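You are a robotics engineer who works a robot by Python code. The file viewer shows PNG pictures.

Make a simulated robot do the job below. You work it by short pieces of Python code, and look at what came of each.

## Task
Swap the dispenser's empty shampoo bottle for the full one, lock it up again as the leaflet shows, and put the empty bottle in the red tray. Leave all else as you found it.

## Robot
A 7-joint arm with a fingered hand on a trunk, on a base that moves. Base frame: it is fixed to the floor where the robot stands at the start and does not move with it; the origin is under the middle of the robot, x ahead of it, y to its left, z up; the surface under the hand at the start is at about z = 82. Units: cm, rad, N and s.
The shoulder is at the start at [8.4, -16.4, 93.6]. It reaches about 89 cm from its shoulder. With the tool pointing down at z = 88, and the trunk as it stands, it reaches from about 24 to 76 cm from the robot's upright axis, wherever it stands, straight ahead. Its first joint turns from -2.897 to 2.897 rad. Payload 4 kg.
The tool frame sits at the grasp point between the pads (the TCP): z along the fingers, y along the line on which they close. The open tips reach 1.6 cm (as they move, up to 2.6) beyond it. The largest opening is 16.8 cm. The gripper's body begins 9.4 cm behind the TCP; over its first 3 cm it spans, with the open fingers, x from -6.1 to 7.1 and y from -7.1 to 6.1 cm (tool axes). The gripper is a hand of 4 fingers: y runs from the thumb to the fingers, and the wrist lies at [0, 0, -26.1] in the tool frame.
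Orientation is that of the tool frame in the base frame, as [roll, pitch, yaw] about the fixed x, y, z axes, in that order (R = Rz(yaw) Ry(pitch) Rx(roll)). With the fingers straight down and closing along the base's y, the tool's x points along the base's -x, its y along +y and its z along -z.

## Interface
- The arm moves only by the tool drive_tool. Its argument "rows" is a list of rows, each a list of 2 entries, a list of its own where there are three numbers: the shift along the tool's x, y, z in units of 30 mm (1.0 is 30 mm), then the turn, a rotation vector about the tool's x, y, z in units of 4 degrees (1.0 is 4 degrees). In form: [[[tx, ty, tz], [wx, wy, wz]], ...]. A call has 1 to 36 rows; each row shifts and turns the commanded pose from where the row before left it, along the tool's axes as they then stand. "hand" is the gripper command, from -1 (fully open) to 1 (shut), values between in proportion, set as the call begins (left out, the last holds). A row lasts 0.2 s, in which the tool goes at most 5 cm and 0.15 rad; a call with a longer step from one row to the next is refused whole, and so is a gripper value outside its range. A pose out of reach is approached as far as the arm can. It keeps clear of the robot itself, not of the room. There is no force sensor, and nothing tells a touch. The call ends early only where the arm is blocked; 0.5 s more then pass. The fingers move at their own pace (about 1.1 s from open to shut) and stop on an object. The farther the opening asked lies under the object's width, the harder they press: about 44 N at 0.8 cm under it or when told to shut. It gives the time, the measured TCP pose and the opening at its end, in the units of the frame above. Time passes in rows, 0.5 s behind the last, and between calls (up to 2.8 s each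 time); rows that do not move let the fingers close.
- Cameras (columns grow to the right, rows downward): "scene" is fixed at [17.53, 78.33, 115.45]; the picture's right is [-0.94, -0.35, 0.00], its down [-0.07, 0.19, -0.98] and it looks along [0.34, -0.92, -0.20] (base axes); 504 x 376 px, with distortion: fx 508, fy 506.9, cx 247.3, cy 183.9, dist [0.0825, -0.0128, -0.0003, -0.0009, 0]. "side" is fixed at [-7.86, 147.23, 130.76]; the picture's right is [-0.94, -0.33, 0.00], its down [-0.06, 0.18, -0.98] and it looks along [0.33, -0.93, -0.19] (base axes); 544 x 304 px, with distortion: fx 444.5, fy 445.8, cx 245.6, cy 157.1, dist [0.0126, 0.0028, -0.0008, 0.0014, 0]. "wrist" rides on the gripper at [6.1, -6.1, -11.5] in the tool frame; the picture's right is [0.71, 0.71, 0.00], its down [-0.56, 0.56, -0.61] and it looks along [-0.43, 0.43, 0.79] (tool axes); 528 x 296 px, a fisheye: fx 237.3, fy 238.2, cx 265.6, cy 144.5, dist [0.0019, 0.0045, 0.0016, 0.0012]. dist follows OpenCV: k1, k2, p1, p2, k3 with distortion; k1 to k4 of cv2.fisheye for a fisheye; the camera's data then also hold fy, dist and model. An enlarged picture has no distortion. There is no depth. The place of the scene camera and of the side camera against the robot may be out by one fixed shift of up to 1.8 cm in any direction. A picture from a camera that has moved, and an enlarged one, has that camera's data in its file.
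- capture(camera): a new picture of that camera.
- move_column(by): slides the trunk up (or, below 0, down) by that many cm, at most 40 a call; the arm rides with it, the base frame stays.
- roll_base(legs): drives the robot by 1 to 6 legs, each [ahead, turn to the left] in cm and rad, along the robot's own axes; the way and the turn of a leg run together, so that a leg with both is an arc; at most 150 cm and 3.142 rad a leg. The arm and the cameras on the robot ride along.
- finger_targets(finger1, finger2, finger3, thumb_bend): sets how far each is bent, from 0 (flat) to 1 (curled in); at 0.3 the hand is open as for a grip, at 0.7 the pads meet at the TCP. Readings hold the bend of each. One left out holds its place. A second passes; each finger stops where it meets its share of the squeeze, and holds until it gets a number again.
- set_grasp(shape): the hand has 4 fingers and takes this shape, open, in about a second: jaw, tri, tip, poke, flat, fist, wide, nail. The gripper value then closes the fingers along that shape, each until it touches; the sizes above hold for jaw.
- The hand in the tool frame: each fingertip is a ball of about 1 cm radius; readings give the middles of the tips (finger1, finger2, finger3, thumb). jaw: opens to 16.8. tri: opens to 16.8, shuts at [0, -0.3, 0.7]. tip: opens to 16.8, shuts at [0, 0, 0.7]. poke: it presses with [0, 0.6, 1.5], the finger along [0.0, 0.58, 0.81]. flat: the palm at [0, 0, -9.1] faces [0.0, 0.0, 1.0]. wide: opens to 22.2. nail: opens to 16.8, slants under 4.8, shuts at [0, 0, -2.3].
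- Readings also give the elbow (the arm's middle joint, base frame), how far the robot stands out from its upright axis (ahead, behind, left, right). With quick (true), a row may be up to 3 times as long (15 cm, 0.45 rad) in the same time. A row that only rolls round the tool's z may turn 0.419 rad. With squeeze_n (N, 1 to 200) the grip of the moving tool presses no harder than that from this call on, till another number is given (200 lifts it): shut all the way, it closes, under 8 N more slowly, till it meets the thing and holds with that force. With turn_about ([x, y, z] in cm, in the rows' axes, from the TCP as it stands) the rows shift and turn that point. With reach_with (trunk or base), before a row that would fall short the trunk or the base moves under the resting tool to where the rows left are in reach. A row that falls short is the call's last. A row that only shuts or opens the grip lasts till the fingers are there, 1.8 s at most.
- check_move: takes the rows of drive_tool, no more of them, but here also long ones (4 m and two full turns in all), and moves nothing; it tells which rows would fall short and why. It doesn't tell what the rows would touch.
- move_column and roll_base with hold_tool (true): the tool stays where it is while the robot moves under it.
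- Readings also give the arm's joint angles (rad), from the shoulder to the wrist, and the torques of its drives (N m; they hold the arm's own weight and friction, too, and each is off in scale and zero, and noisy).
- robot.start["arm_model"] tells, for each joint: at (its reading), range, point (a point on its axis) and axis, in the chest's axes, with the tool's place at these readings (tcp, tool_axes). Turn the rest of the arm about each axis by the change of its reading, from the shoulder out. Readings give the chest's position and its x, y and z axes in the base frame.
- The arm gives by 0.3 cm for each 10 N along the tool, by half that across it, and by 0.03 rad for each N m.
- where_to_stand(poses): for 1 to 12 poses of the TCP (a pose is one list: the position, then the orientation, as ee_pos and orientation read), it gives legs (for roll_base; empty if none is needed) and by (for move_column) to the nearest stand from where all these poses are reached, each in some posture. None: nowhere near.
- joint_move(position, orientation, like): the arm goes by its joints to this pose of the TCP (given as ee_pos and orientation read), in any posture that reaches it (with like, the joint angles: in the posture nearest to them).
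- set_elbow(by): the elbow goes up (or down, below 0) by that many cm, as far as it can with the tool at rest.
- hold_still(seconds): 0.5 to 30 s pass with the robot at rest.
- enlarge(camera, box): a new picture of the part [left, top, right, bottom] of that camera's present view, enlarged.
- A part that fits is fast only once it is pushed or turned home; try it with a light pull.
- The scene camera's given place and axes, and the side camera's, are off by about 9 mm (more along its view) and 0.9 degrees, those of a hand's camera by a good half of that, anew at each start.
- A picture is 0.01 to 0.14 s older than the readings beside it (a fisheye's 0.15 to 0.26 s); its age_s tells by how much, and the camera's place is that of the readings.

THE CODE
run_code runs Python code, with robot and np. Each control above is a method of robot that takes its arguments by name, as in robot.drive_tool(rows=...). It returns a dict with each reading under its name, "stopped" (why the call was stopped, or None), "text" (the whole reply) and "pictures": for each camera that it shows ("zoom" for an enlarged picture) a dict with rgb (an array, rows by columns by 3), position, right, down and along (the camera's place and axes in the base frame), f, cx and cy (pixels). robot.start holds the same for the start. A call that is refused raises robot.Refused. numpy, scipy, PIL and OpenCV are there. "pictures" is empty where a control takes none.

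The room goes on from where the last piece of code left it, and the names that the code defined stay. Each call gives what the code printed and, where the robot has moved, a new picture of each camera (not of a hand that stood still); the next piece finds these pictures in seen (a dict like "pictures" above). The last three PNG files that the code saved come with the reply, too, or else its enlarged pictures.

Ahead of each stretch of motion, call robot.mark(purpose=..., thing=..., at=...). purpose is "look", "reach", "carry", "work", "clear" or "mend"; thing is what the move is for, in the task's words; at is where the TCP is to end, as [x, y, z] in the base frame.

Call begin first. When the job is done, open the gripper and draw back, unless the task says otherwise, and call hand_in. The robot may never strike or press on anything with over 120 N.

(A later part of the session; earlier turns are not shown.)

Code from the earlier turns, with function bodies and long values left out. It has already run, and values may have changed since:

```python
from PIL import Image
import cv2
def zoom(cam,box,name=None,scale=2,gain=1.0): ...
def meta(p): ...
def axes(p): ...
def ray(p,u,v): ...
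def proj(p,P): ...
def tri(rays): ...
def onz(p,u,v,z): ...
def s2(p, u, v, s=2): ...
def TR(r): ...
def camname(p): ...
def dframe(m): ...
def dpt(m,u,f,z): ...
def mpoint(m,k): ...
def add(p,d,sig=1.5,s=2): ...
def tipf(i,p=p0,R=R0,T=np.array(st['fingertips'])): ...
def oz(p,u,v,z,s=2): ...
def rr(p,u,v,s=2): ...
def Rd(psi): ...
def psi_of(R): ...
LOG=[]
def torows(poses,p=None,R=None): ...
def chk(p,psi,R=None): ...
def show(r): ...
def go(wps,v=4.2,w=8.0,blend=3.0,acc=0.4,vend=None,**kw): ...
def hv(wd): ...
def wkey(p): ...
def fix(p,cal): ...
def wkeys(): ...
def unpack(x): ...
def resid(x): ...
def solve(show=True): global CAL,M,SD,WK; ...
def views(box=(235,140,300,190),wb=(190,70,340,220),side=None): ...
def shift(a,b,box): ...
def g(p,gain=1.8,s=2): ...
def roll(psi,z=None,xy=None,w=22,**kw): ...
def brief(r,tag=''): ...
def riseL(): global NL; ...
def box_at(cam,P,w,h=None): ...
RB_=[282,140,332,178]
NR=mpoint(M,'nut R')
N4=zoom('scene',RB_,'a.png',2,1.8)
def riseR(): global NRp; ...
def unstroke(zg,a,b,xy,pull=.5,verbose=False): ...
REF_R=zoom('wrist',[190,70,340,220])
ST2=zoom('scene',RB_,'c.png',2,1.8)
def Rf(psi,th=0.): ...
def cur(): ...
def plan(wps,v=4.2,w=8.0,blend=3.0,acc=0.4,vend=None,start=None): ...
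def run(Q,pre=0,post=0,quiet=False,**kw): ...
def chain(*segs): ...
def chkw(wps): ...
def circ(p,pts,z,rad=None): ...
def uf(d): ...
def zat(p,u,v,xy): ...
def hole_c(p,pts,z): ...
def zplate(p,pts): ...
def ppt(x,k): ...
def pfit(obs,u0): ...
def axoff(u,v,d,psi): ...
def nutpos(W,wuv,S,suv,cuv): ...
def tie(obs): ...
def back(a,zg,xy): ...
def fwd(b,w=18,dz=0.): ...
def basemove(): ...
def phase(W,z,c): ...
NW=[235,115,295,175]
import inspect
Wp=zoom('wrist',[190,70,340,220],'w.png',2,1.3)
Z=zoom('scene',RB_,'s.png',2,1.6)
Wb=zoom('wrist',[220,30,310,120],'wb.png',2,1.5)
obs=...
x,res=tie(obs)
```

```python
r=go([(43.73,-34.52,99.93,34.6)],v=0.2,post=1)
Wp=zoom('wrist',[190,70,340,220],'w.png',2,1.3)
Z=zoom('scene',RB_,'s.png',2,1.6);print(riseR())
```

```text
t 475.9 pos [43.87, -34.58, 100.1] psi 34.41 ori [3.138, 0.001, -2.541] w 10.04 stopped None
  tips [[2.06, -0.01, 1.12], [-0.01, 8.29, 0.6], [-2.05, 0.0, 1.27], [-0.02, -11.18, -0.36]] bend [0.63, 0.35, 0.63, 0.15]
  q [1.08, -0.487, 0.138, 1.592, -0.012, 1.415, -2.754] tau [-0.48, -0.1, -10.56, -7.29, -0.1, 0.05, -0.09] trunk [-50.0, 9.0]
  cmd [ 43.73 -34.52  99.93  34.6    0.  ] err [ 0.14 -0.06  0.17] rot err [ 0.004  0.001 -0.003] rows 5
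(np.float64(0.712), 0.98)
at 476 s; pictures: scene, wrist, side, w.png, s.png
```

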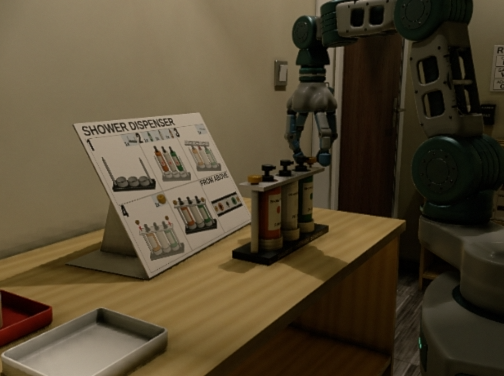

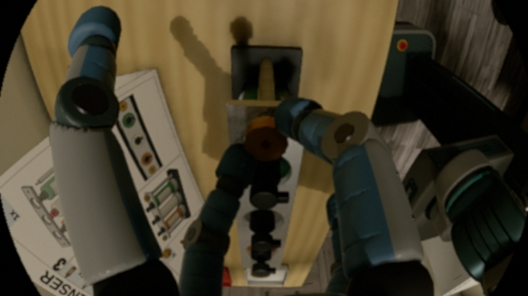

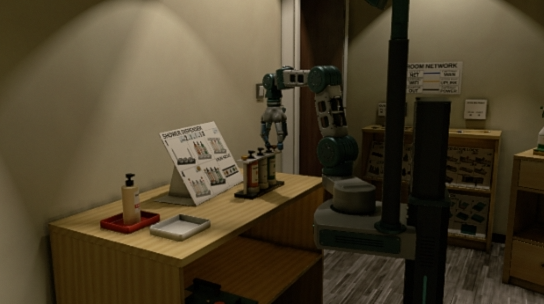

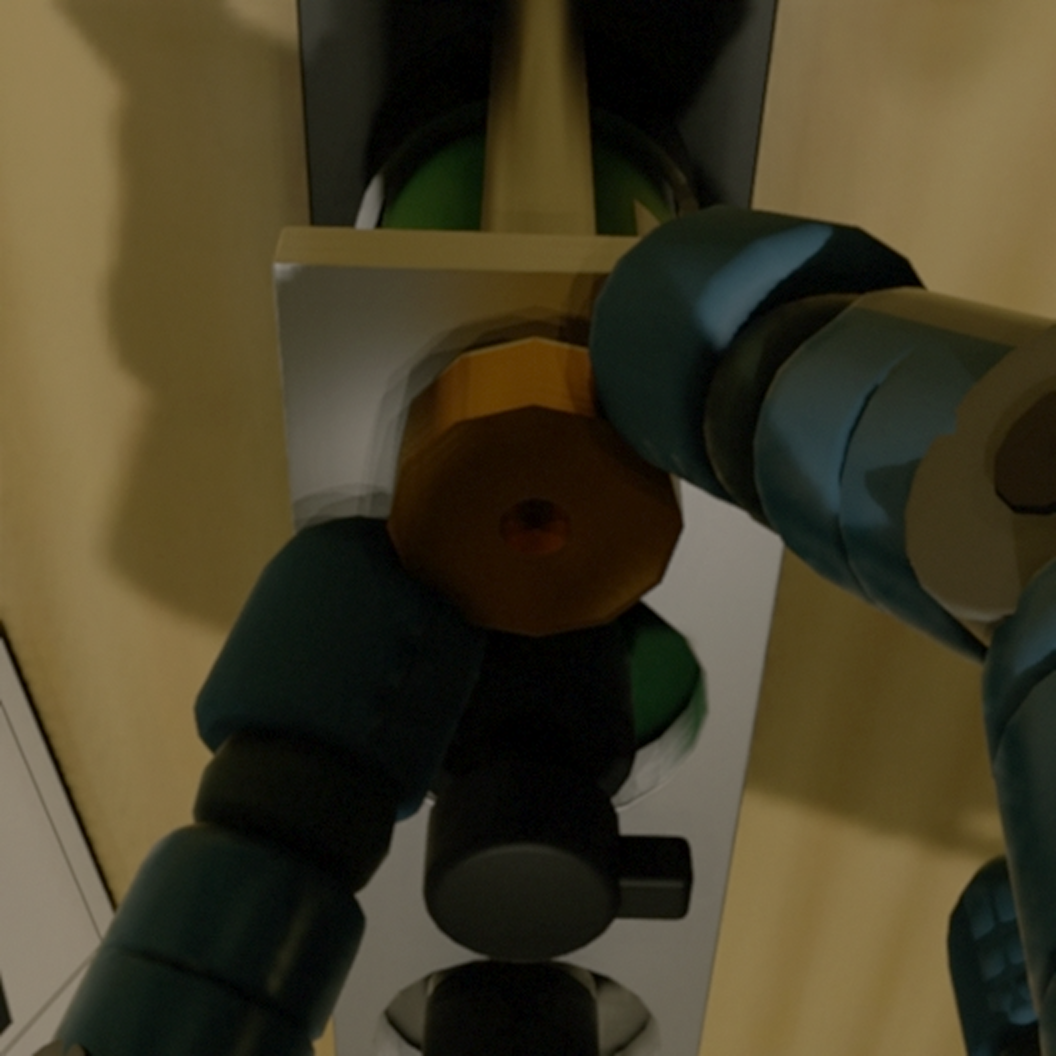

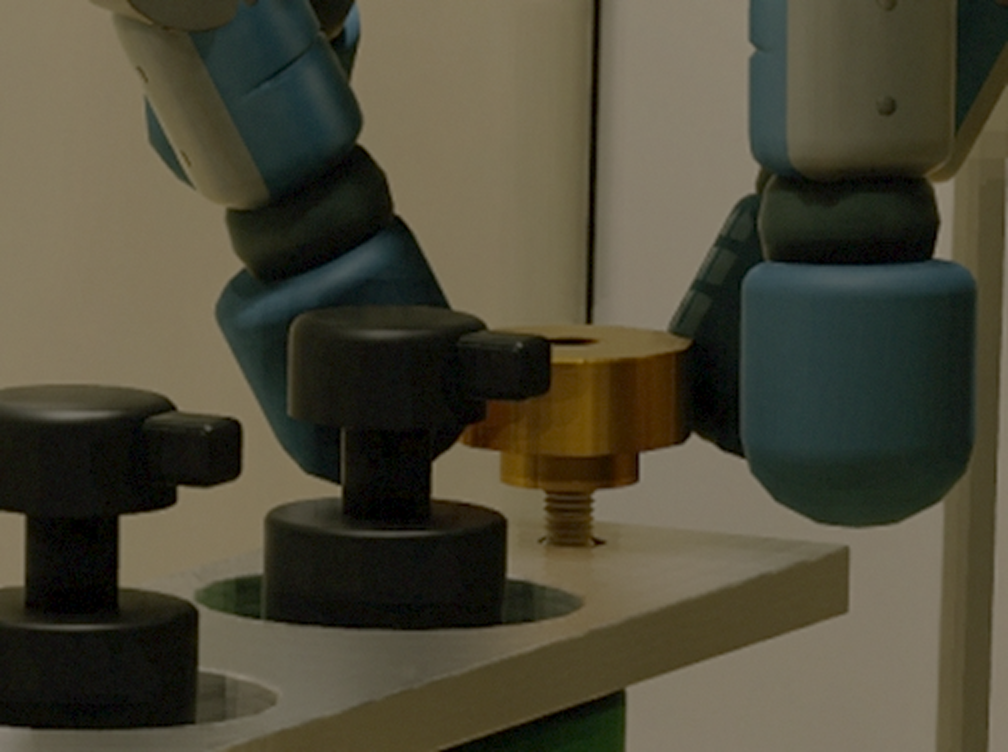

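```python
print('nut',uf(oz(Wp,536,527,98.504+.712)-NR),'pump',uf(oz(Wp,522,900,99.96)-mpoint(M,'pump 3')))
r=go([(43.72,-34.52,99.53,34.6)],v=0.15,post=1)
Wp=zoom('wrist',[190,70,340,220],'w.png',2,1.3)
Z=zoom('scene',RB_,'s.png',2,1.6);print(riseR())
```

```text
nut [ 0.053 -0.222] pump [ 0.031 -0.18 ]
t 477.2 pos [43.6, -34.63, 99.72] psi 34.41 ori [3.138, 0.001, -2.541] w 10.04 stopped None
  tips [[2.06, -0.01, 1.12], [-0.01, 8.29, 0.6], [-2.09, -0.02, 1.26], [-0.02, -11.18, -0.36]] bend [0.63, 0.35, 0.63, 0.15]
  q [1.082, -0.489, 0.14, 1.6, -0.012, 1.405, -2.754] tau [-0.55, -0.15, -10.04, -6.95, -0.03, 0.06, -0.1] trunk [-50.0, 9.0]
  cmd [ 43.72 -34.52  99.53  34.6    0.  ] err [-0.12 -0.11  0.19] rot err [ 0.004  0.001 -0.003] rows 6
(np.float64(0.412), 0.99)
at 477 s; pictures: scene, wrist, side, w.png, s.png
```

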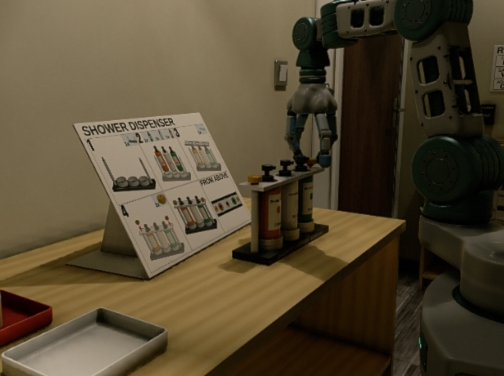

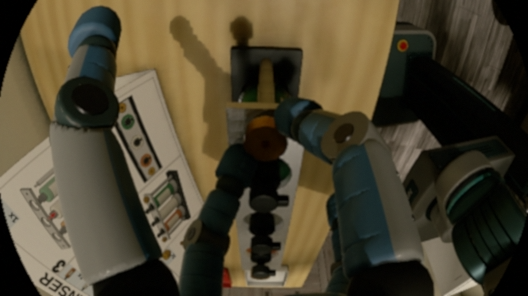

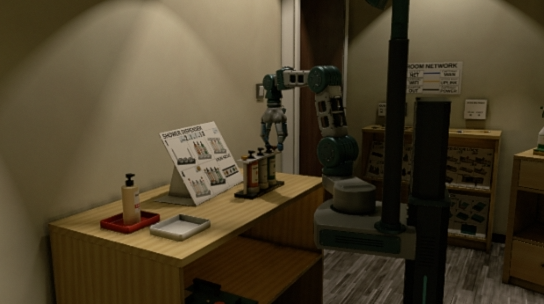

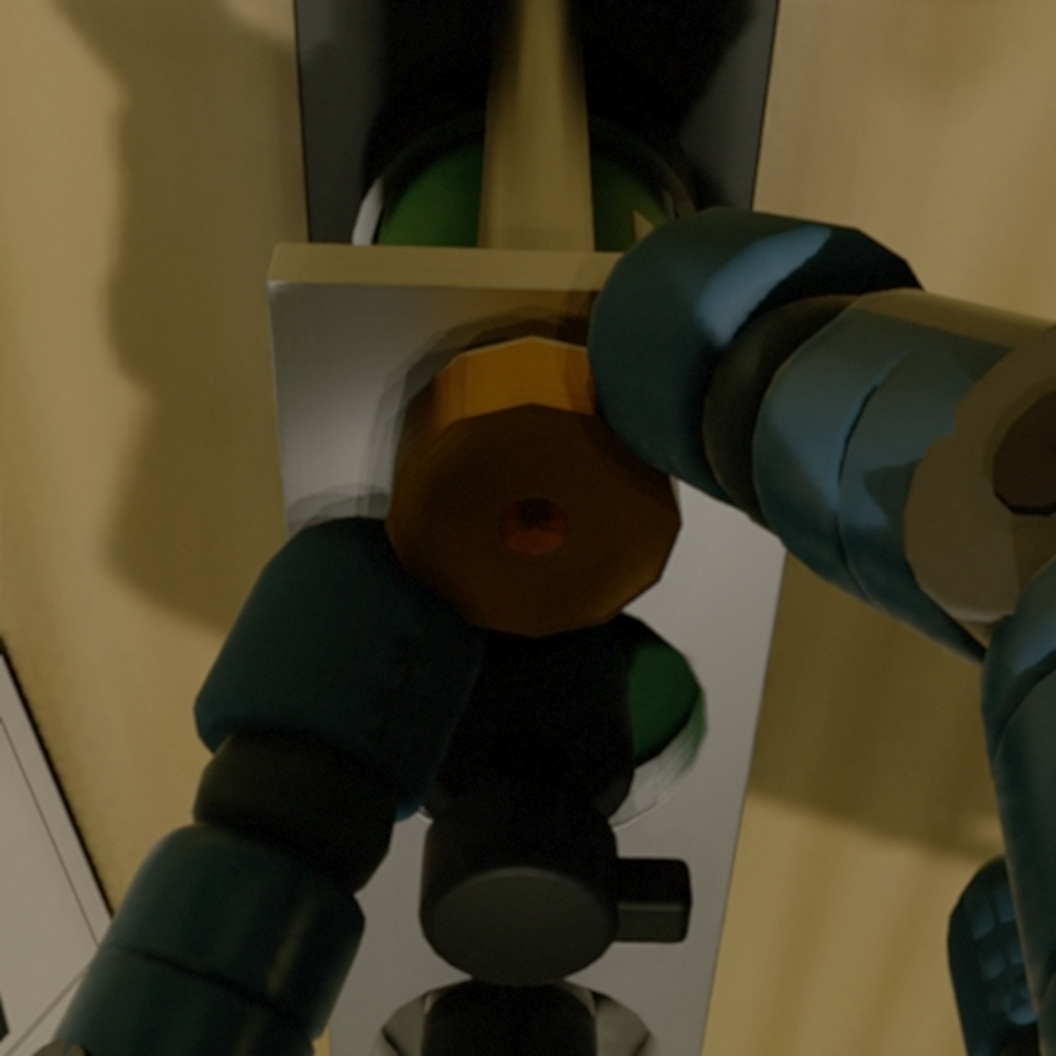

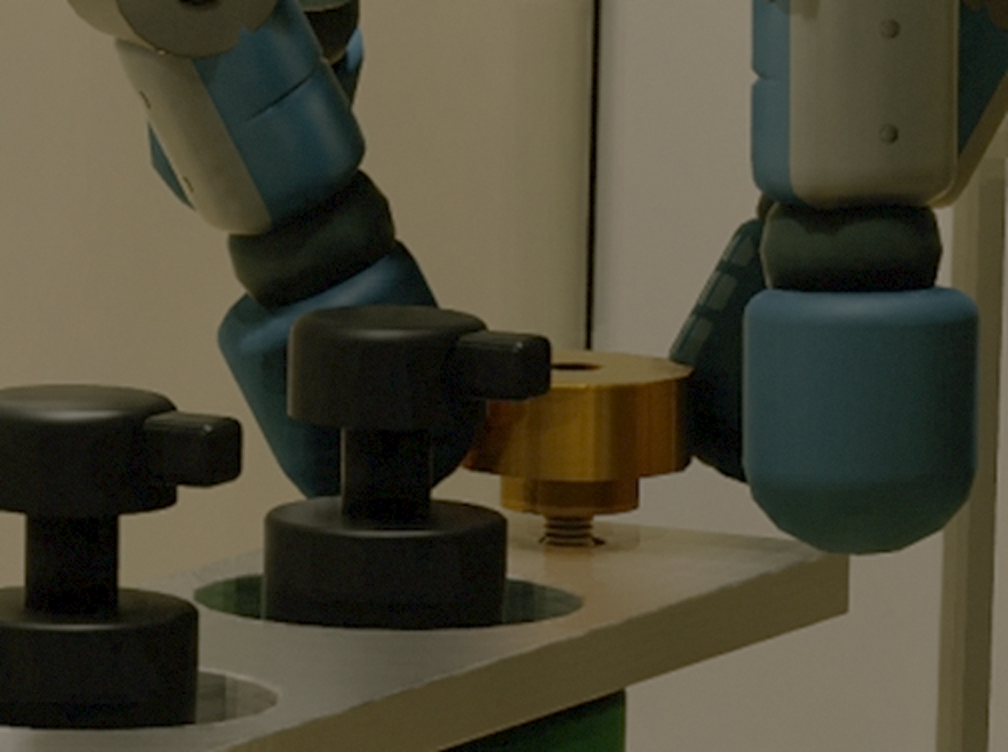

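```python
robot.mark(purpose='work',thing='right thumb nut',at=[43.72,-34.54,99.4])
r=go([(43.72,-34.53,99.43,-55.4)],w=8.3,post=1)
Wp=zoom('wrist',[190,70,340,220],'w.png',2,1.3)
Z=zoom('scene',RB_,'s.png',2,1.6);print(riseR())
```

```text
t 480.3 pos [43.68, -34.5, 99.58] psi -54.92 ori [3.137, 0.001, 2.183] w 10.03 stopped None
  tips [[2.06, -0.01, 1.12], [-0.01, 8.29, 0.6], [-2.09, -0.02, 1.26], [-0.02, -11.18, -0.36]] bend [0.63, 0.35, 0.63, 0.15]
  q [0.867, -0.182, 0.086, 1.672, -0.009, 1.381, -1.29] tau [-0.25, -0.26, -8.71, -6.56, -0.13, 0.45, -0.1] trunk [-50.0, 9.0]
  cmd [ 43.72 -34.53  99.43 -55.4    0.  ] err [-0.04  0.03  0.15] rot err [ 0.002 -0.004  0.008] rows 14
(np.float64(0.291), 0.68)
at 480 s; pictures: scene, wrist, side, w.png, s.png
```

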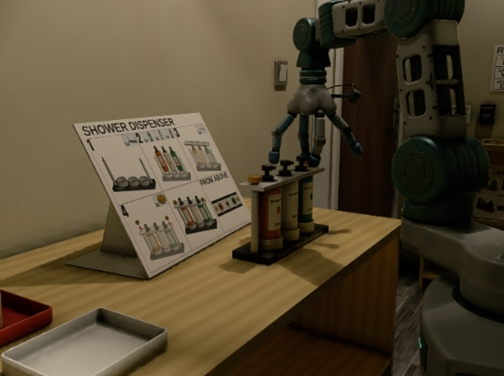

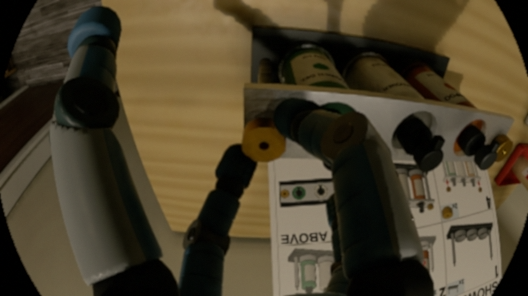

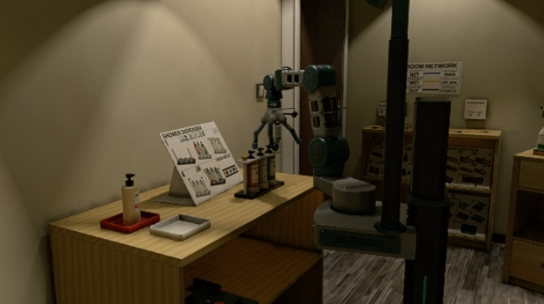

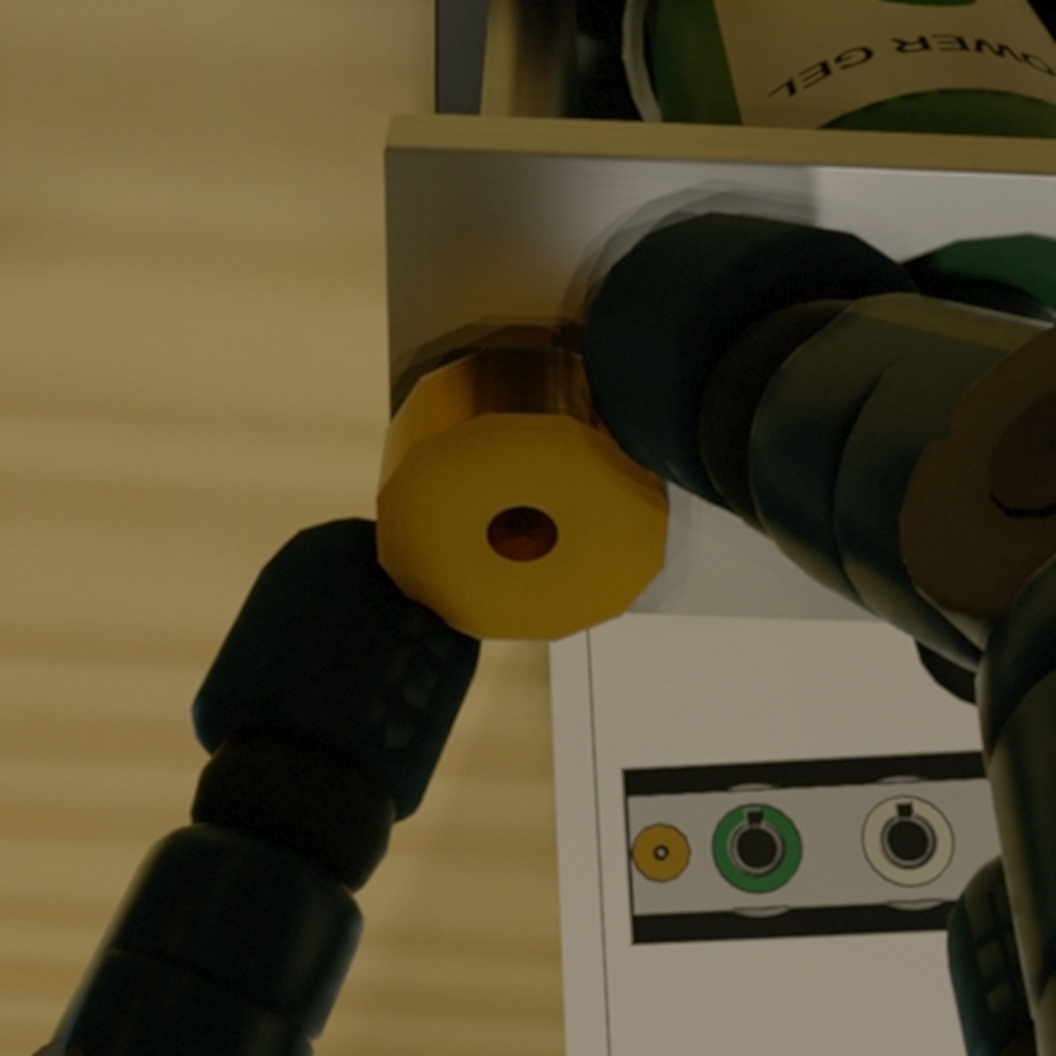

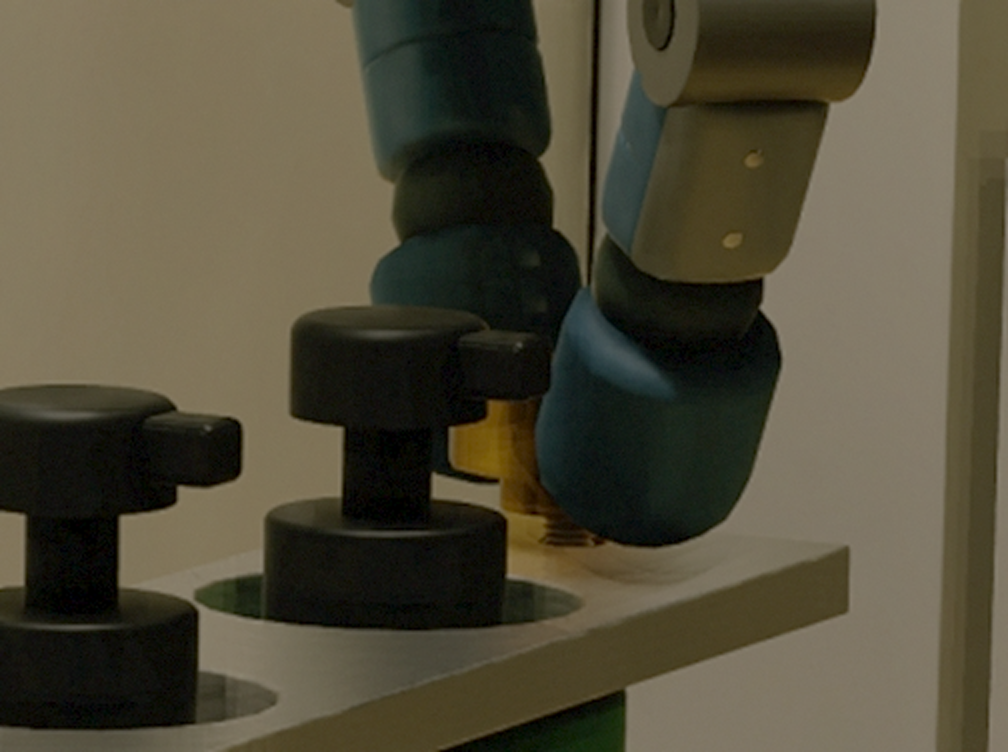

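```python
XY=(43.71,-34.55);h=0.39
for i in range(2):
    r=back(34.6,max(98.95+h,99.05),XY)
    h,m=riseR();print(i,h,m,r['ee_pos'])
    if i==0: Wp=zoom('wrist',[190,70,340,220],'w.png',2,1.3);zoom('scene',RB_,'s.png',2,1.6)
    if m<.9 or h>.45: break
    r=fwd(-55.4)
```

```text
0 0.391 0.97 [43.6, -34.54, 99.41]
turn t 486.1 err [-0.02  0.03  0.19] psi -55.6 f1 [2.13 1.11] f3 [-2.08  1.12] tau [-0.47, 0.28, -8.96, -6.17, -0.07, 0.08, -0.05] 
1 0.368 0.97 [43.58, -34.57, 99.38]
turn t 491.9 err [ 0.04 -0.1   0.17] psi -55.3 f1 [2.1  1.08] f3 [-2.09  1.12] tau [-0.41, 0.32, -9.09, -7.01, -0.07, 0.14, -0.04]
at 492 s; pictures: scene, wrist, side, w.png, s.png
```

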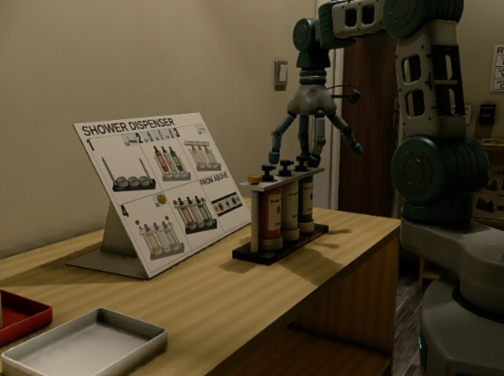

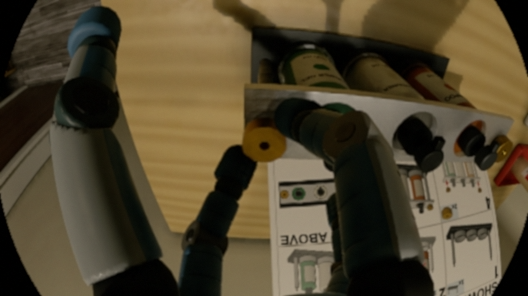

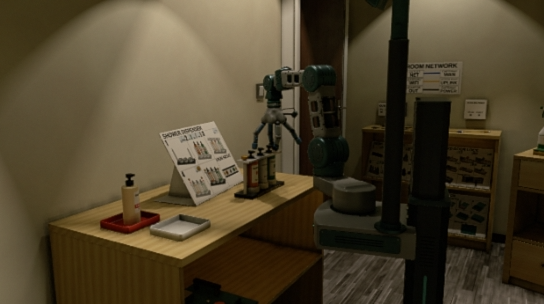

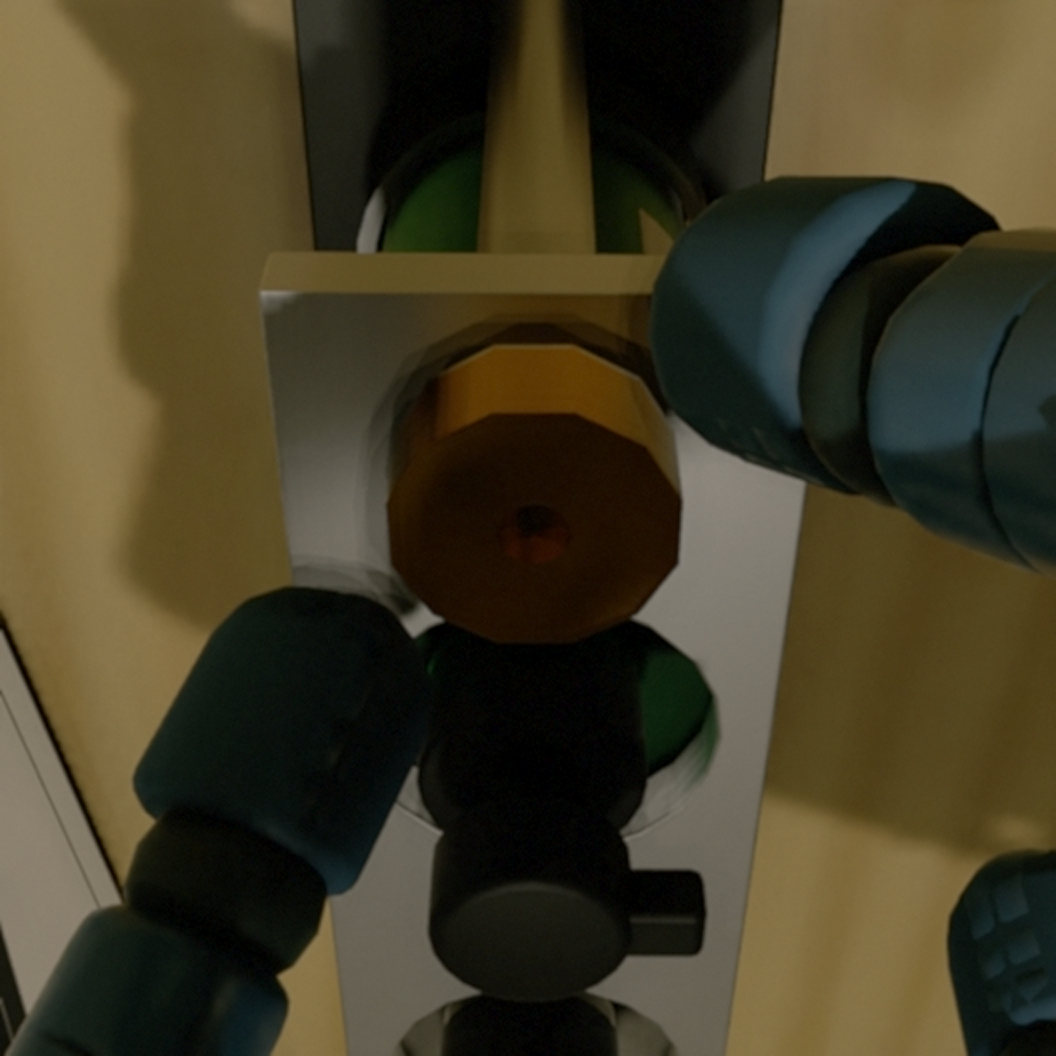

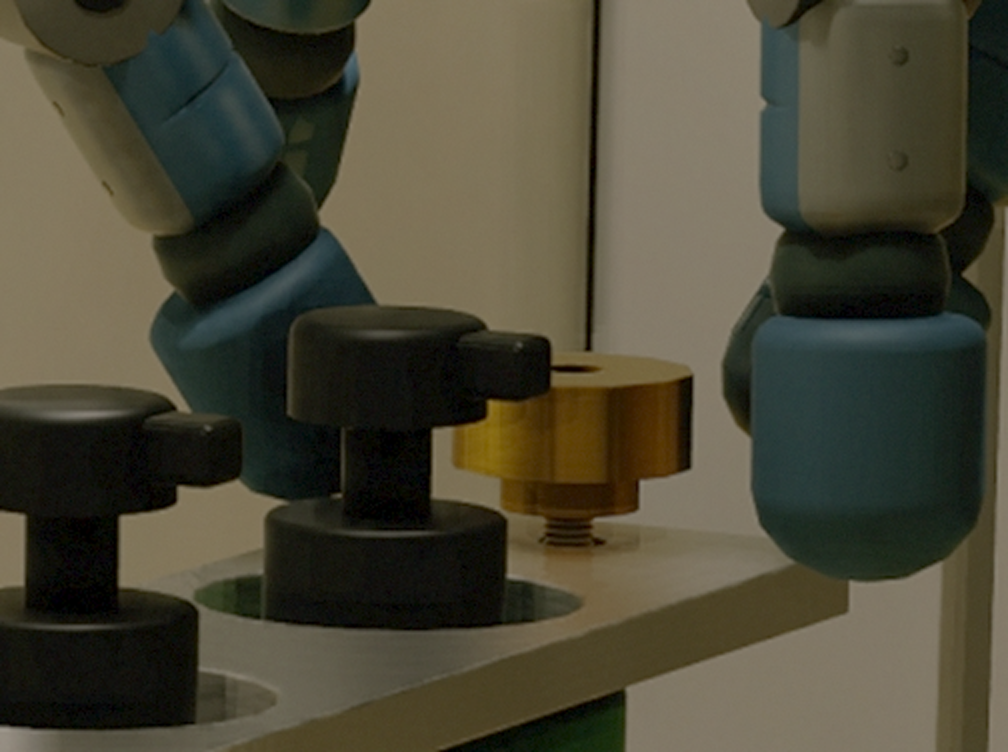

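```python
h=0.345
for i in range(7):
    r=back(34.6,max(98.95+h,99.05),XY)
    h0=h;h,m=riseR();print(i,h,m,r['ee_pos'])
    if m<.85 or h>h0+.015: break
    r=fwd(-55.4,dz=.15 if h<.2 else 0);h-=.0235
print(basemove())
Z=zoom('scene',RB_,'s.png',2,1.6)
```

```text
0 0.341 0.97 [43.86, -34.65, 99.41]
turn t 497.6 err [ 0.01 -0.13  0.2 ] psi -55.4 f1 [2.16 1.16] f3 [-2.12  1.11] tau [-0.94, -0.12, -9.32, -6.43, -0.09, 0.16, -0.03] 
1 0.318 0.98 [43.8, -34.61, 99.34]
turn t 503.2 err [ 0.09 -0.12  0.15] psi -55.4 f1 [2.2  1.16] f3 [-2.19  1.08] tau [-0.92, 0.11, -9.15, -6.78, -0.03, 0.25, -0.06] 
2 0.291 0.98 [43.73, -34.68, 99.3]
turn t 508.8 err [-0.04 -0.11  0.09] psi -55.4 f1 [2.09 1.08] f3 [-2.17  1.07] tau [-0.37, -0.04, -8.94, -7.0, -0.15, 0.11, -0.05] 
3 0.268 0.98 [43.68, -34.61, 99.19]
turn t 514.6 err [ 0.02 -0.03  0.19] psi -55.4 f1 [2.07 1.11] f3 [-2.07  1.08] tau [-0.82, 0.13, -10.0, -7.11, -0.01, 0.08, -0.06] 
4 0.25 0.98 [43.73, -34.66, 99.22]
turn t 520.4 err [-0.01 -0.11  0.09] psi -55.4 f1 [2.04 1.08] f3 [-2.08  1.14] tau [-0.36, -0.51, -9.16, -6.48, -0.03, 0.13, -0.1] 
5 0.227 0.98 [43.68, -34.64, 99.29]
turn t 526.1 err [ 0.14 -0.08  0.25] psi -55.4 f1 [2.12 1.08] f3 [-2.19  1.06] tau [-0.68, -0.14, -9.12, -6.38, -0.02, 0.07, -0.04] 
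6 0.203 0.98 [43.69, -34.48, 99.4]
turn t 531.8 err [0.   0.   0.31] psi -55.4 f1 [2.12 1.08] f3 [-2.11  1.09] tau [-0.66, -0.47, -9.13, -6.62, -0.02, 0.39, -0.1] 
((0.5, -1.75), (-0.25, 0.0))
at 532 s; pictures: scene, wrist, side, s.png
```

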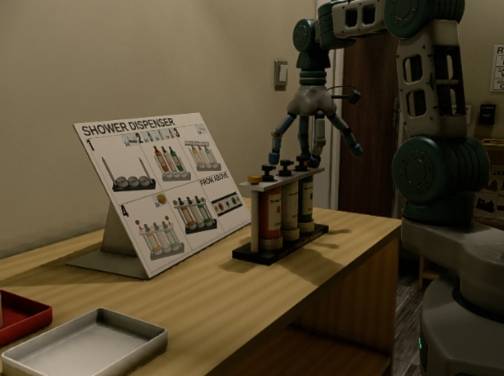

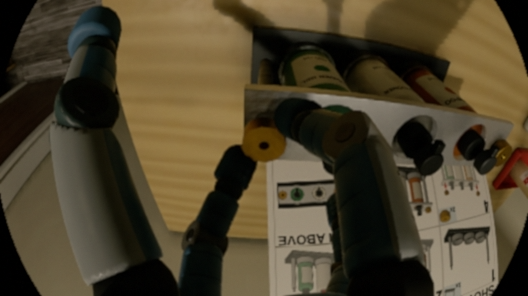

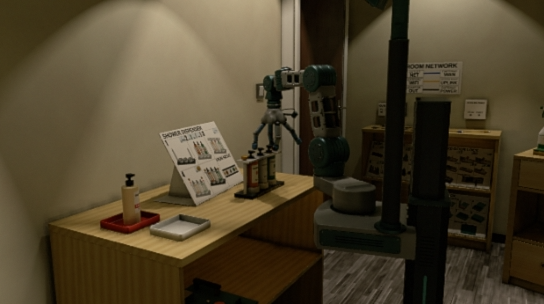

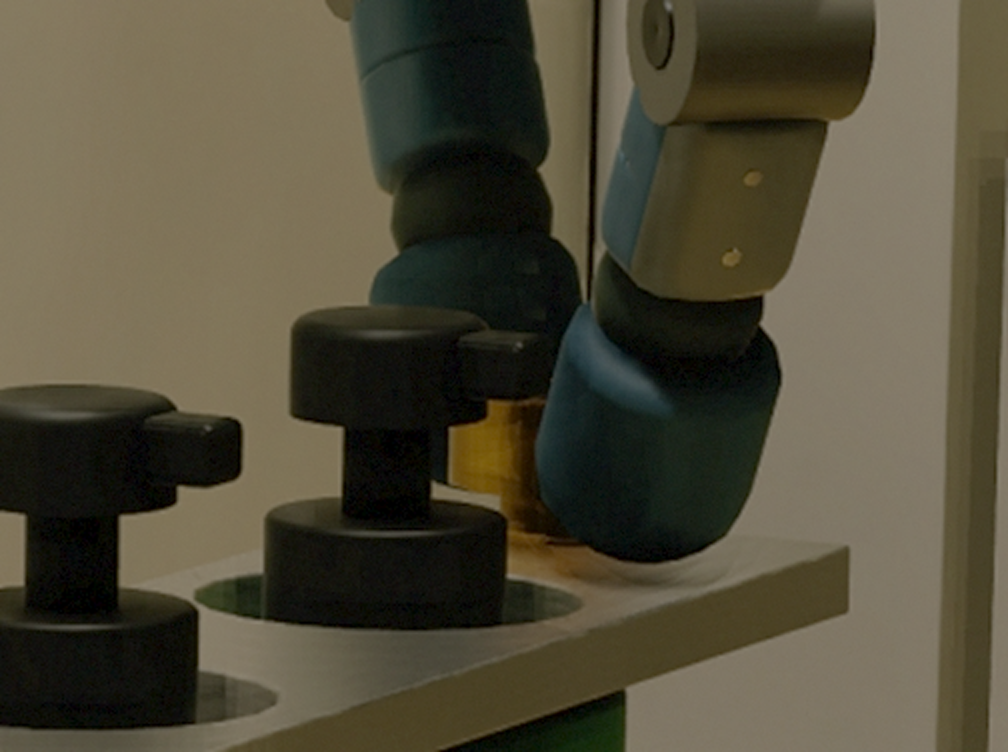

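```python
h=0.18
for i in range(7):
    r=back(34.6,99.13,XY)
    h0=h;h,m=riseR();print(i,h,m,r['ee_pos'])
    if m<.8 or h>h0+.018 or h<.02: break
    r=fwd(-55.4,dz=.15);h-=.0235
print(basemove())
Z=zoom('scene',RB_,'s.png',2,1.6)
Image.fromarray(cv2.resize(np.clip((N4['rgb']/255.)**(1/1.6)*255,0,255).astype(np.uint8),None,fx=2,fy=2,interpolation=cv2.INTER_CUBIC)).save('ref.png')
```

```text
0 0.177 0.98 [43.59, -34.53, 99.3]
turn t 537.7 err [-0.08 -0.02  0.09] psi -55.3 f1 [2.17 1.16] f3 [-2.14  1.02] tau [0.43, 0.47, -9.17, -7.0, 0.03, 0.18, -0.04] 
1 0.153 0.98 [43.62, -34.53, 99.3]
turn t 543.5 err [-0.03  0.06  0.25] psi -55.4 f1 [2.24 1.06] f3 [-2.17  1.08] tau [-0.65, -0.34, -9.04, -6.85, -0.22, 0.48, -0.1] 
2 0.127 0.98 [43.75, -34.53, 99.37]
turn t 549.2 err [-0.04 -0.03  0.13] psi -55.4 f1 [2.06 1.11] f3 [-2.13  1.13] tau [-0.99, -0.04, -10.29, -7.28, -0.11, -0.06, -0.07] 
3 0.109 0.98 [43.65, -34.62, 99.44]
turn t 554.9 err [-0.06 -0.07  0.11] psi -55.5 f1 [2.19 1.13] f3 [-2.06  1.09] tau [-0.72, 0.04, -9.49, -7.63, -0.01, 0.18, -0.05] 
4 0.086 0.98 [43.71, -34.66, 99.29]
turn t 560.6 err [0.07 0.02 0.03] psi -55.6 f1 [2.06 1.07] f3 [-2.1   1.07] tau [-0.05, -0.42, -9.47, -7.05, -0.02, -0.03, -0.09] 
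5 0.062 0.98 [43.62, -34.64, 99.26]
turn t 566.4 err [0.01 0.   0.2 ] psi -55.4 f1 [2.09 1.17] f3 [-2.11  1.09] tau [-0.17, -0.72, -9.74, -6.96, -0.06, -0.16, -0.08] 
6 0.036 0.99 [43.62, -34.65, 99.33]
turn t 572.1 err [-0.01  0.03  0.17] psi -55.3 f1 [2.2  1.14] f3 [-2.14  1.06] tau [-0.42, 0.33, -9.28, -6.8, 0.09, 0.14, -0.05] 
((0.5, -1.75), (-0.25, 0.0))
at 572 s; pictures: scene, wrist, side, s.png, ref.png
```

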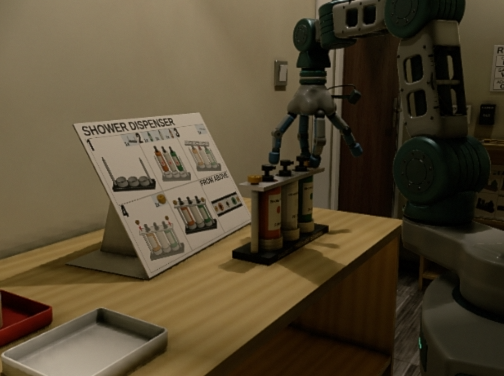

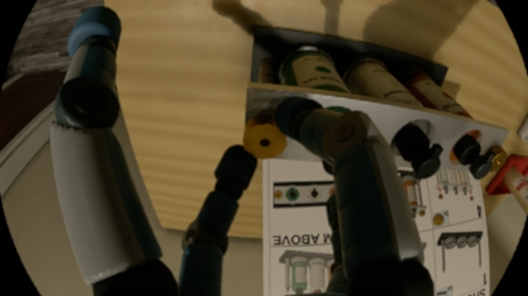

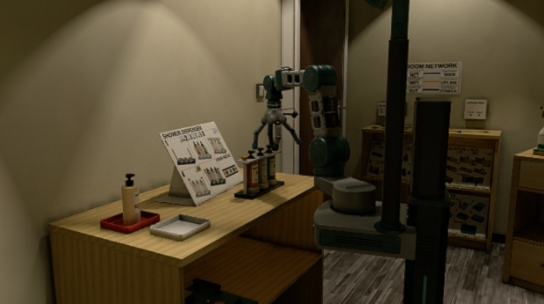

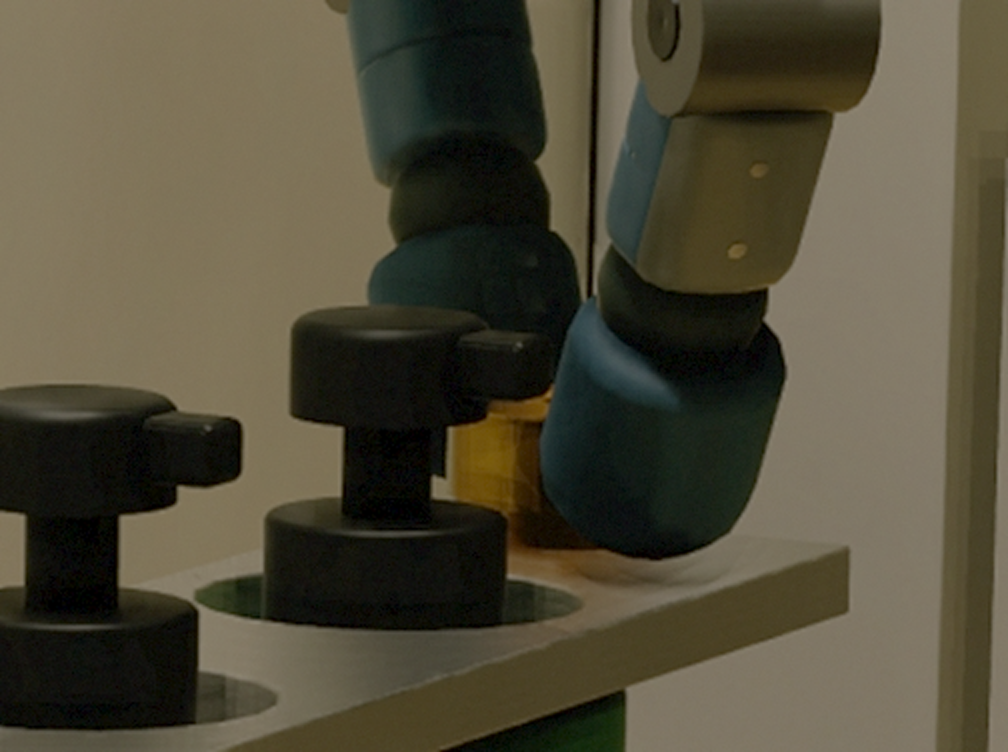

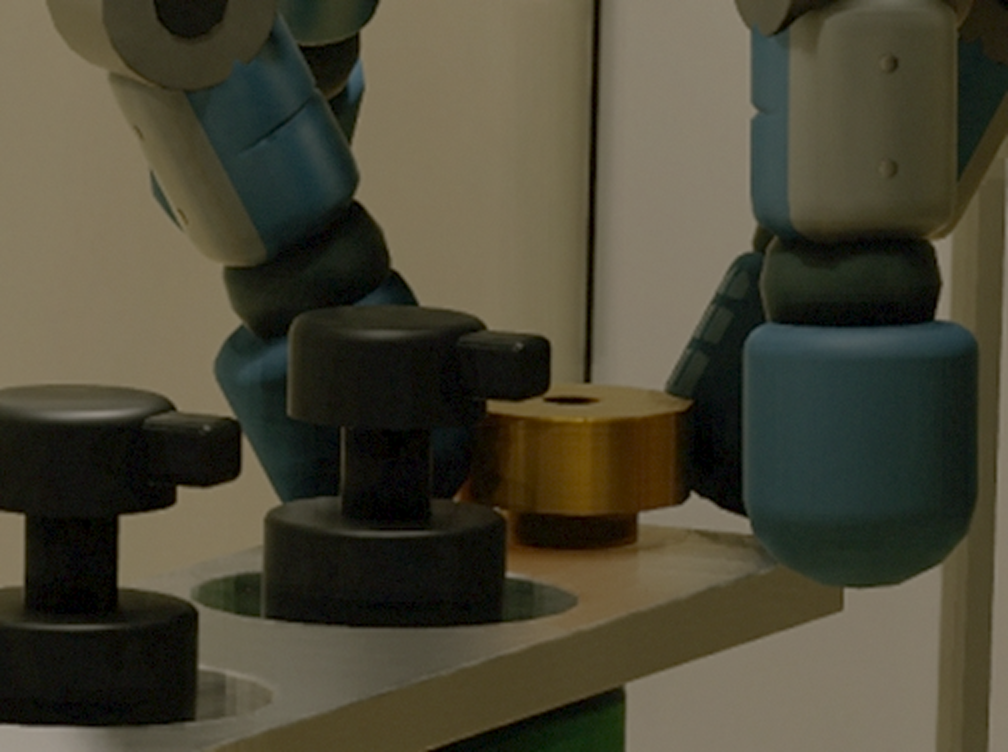

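```python
robot.finger_targets(finger1=0.61,finger3=0.61)
r=roll(34.6,99.13,XY,squeeze_n=30);print('h',riseR(),r['ee_pos'])
robot.finger_targets(finger1=0.7,finger3=0.7)
W=zoom('wrist',NW);ph=phase(W,98.5,(43.66,-34.6));print('phase',ph)
for a in(12.1,-10.4,-32.9,-55.4):
    r=roll(a,99.2,w=11.5,post=1);brief(r,'snug')
    W=zoom('wrist',NW,'w.png',2,1.4);p=phase(W,98.5,(43.66,-34.6));d=(ph-p+3)%30-3;ph=p
    print('   phase',p,'followed',round(d,1),basemove())
    if d<12 or r['joint torques'][-1]>.08: break
```

```text
h (np.float64(0.012), 0.99) [43.66, -34.58, 99.24]
phase 10.8
snug t 577.3 err [ 0.12 -0.15  0.35] psi 12.4 f1 [2.1  1.16] f3 [-2.03  1.2 ] tau [-0.55, -0.85, -8.39, -5.5, -0.2, -0.05, -0.06] 
   phase 17.9 followed 22.9 ((0.5, -1.75), (0.0, 0.0))
snug t 578.3 err [-0.02  0.01  0.39] psi -10.2 f1 [2.1  1.16] f3 [-2.17  1.21] tau [-0.53, -0.36, -8.25, -6.04, 0.02, -0.12, -0.07] 
   phase 26.5 followed 21.4 ((0.5, -1.75), (0.0, -0.25))
snug t 579.5 err [0.01 0.01 0.35] psi -32.6 f1 [2.1  1.16] f3 [-2.17  1.21] tau [0.06, 0.43, -8.11, -5.52, 0.08, -0.03, 0.03] 
   phase 7.0 followed 19.5 ((0.5, -1.75), (-0.75, -0.75))
snug t 580.5 err [-0.1  -0.16  0.16] psi -55.2 f1 [2.01 1.21] f3 [-1.95  1.27] tau [-0.31, 0.15, -9.06, -6.93, 0.16, 0.24, -0.05] 
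   phase 4.9 followed 2.1 ((0.5, -1.75), (0.0, 0.0))
at 581 s; pictures: scene, wrist, side, w.png
```

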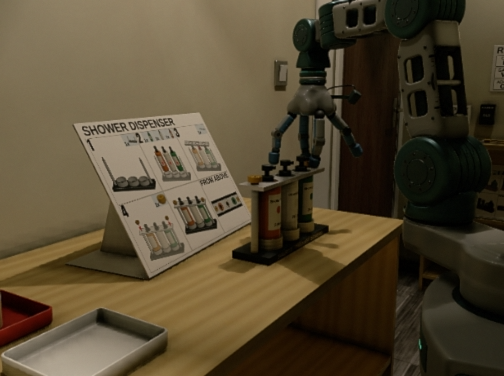

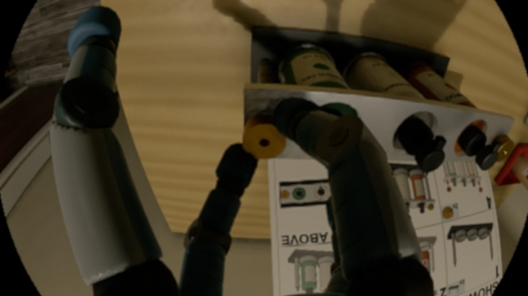

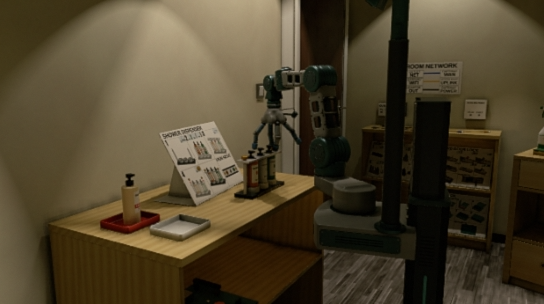

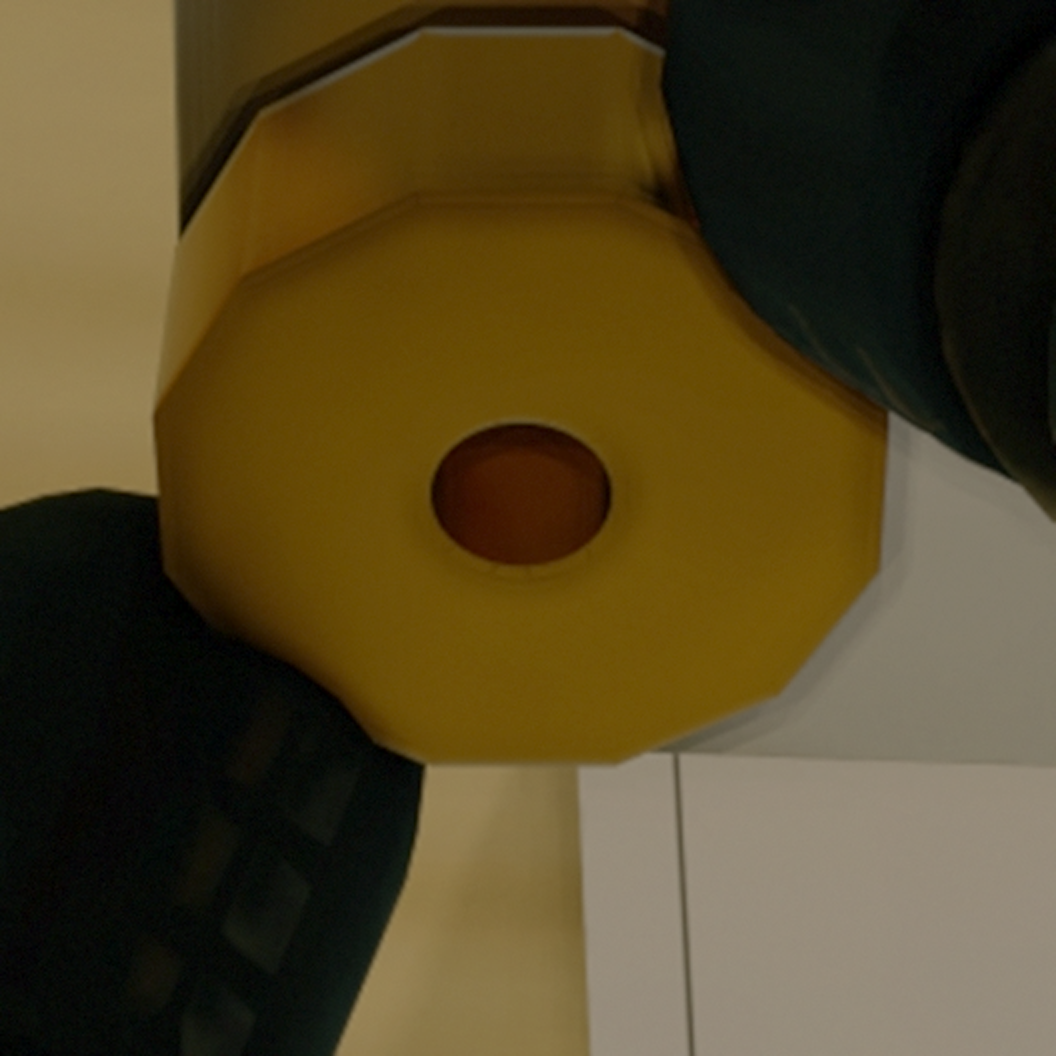

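```python
robot.finger_targets(finger1=0.61,finger3=0.61)
r=roll(19.9,98.95,(43.71,-34.57),post=1);print('h',riseR(),r['ee_pos'])
zoom('scene',RB_,'s.png',2,1.6)
robot.finger_targets(finger1=0.7,finger3=0.7)
W=zoom('wrist',NW);ph=phase(W,98.5,(43.66,-34.6));print('phase',ph)
for a in(7.9,-4.1,-16.1,-28.1):
    r=roll(a,w=6,post=1);brief(r,'snug')
    W=zoom('wrist',NW,'w.png',2,1.4);p=phase(W,98.5,(43.66,-34.6));d=(ph-p+3)%30-3;ph=p
    print('   phase',p,'followed',round(d,1),basemove())
    if (d<6 and a<0) or r['joint torques'][-1]>.12: break
```

```text
h (np.float64(0.236), 0.68) [43.79, -34.57, 99.14]
phase 5.3
snug t 585.5 err [-0.03  0.    0.35] psi 8.3 f1 [2.11 1.21] f3 [-2.    1.18] tau [-1.07, -0.16, -8.54, -5.57, 0.02, 0.23, 0.07] 
   phase 28.7 followed 6.6 ((0.5, -1.75), (0.0, 0.0))
snug t 586.6 err [-0.02  0.19  0.44] psi -3.8 f1 [2.22 1.23] f3 [-2.    1.18] tau [0.63, 0.28, -8.4, -6.22, 0.24, -0.18, -0.05] 
   phase 23.4 followed 5.3 ((0.5, -1.75), (0.25, 0.0))
at 587 s; pictures: scene, wrist, side, s.png, w.png
```

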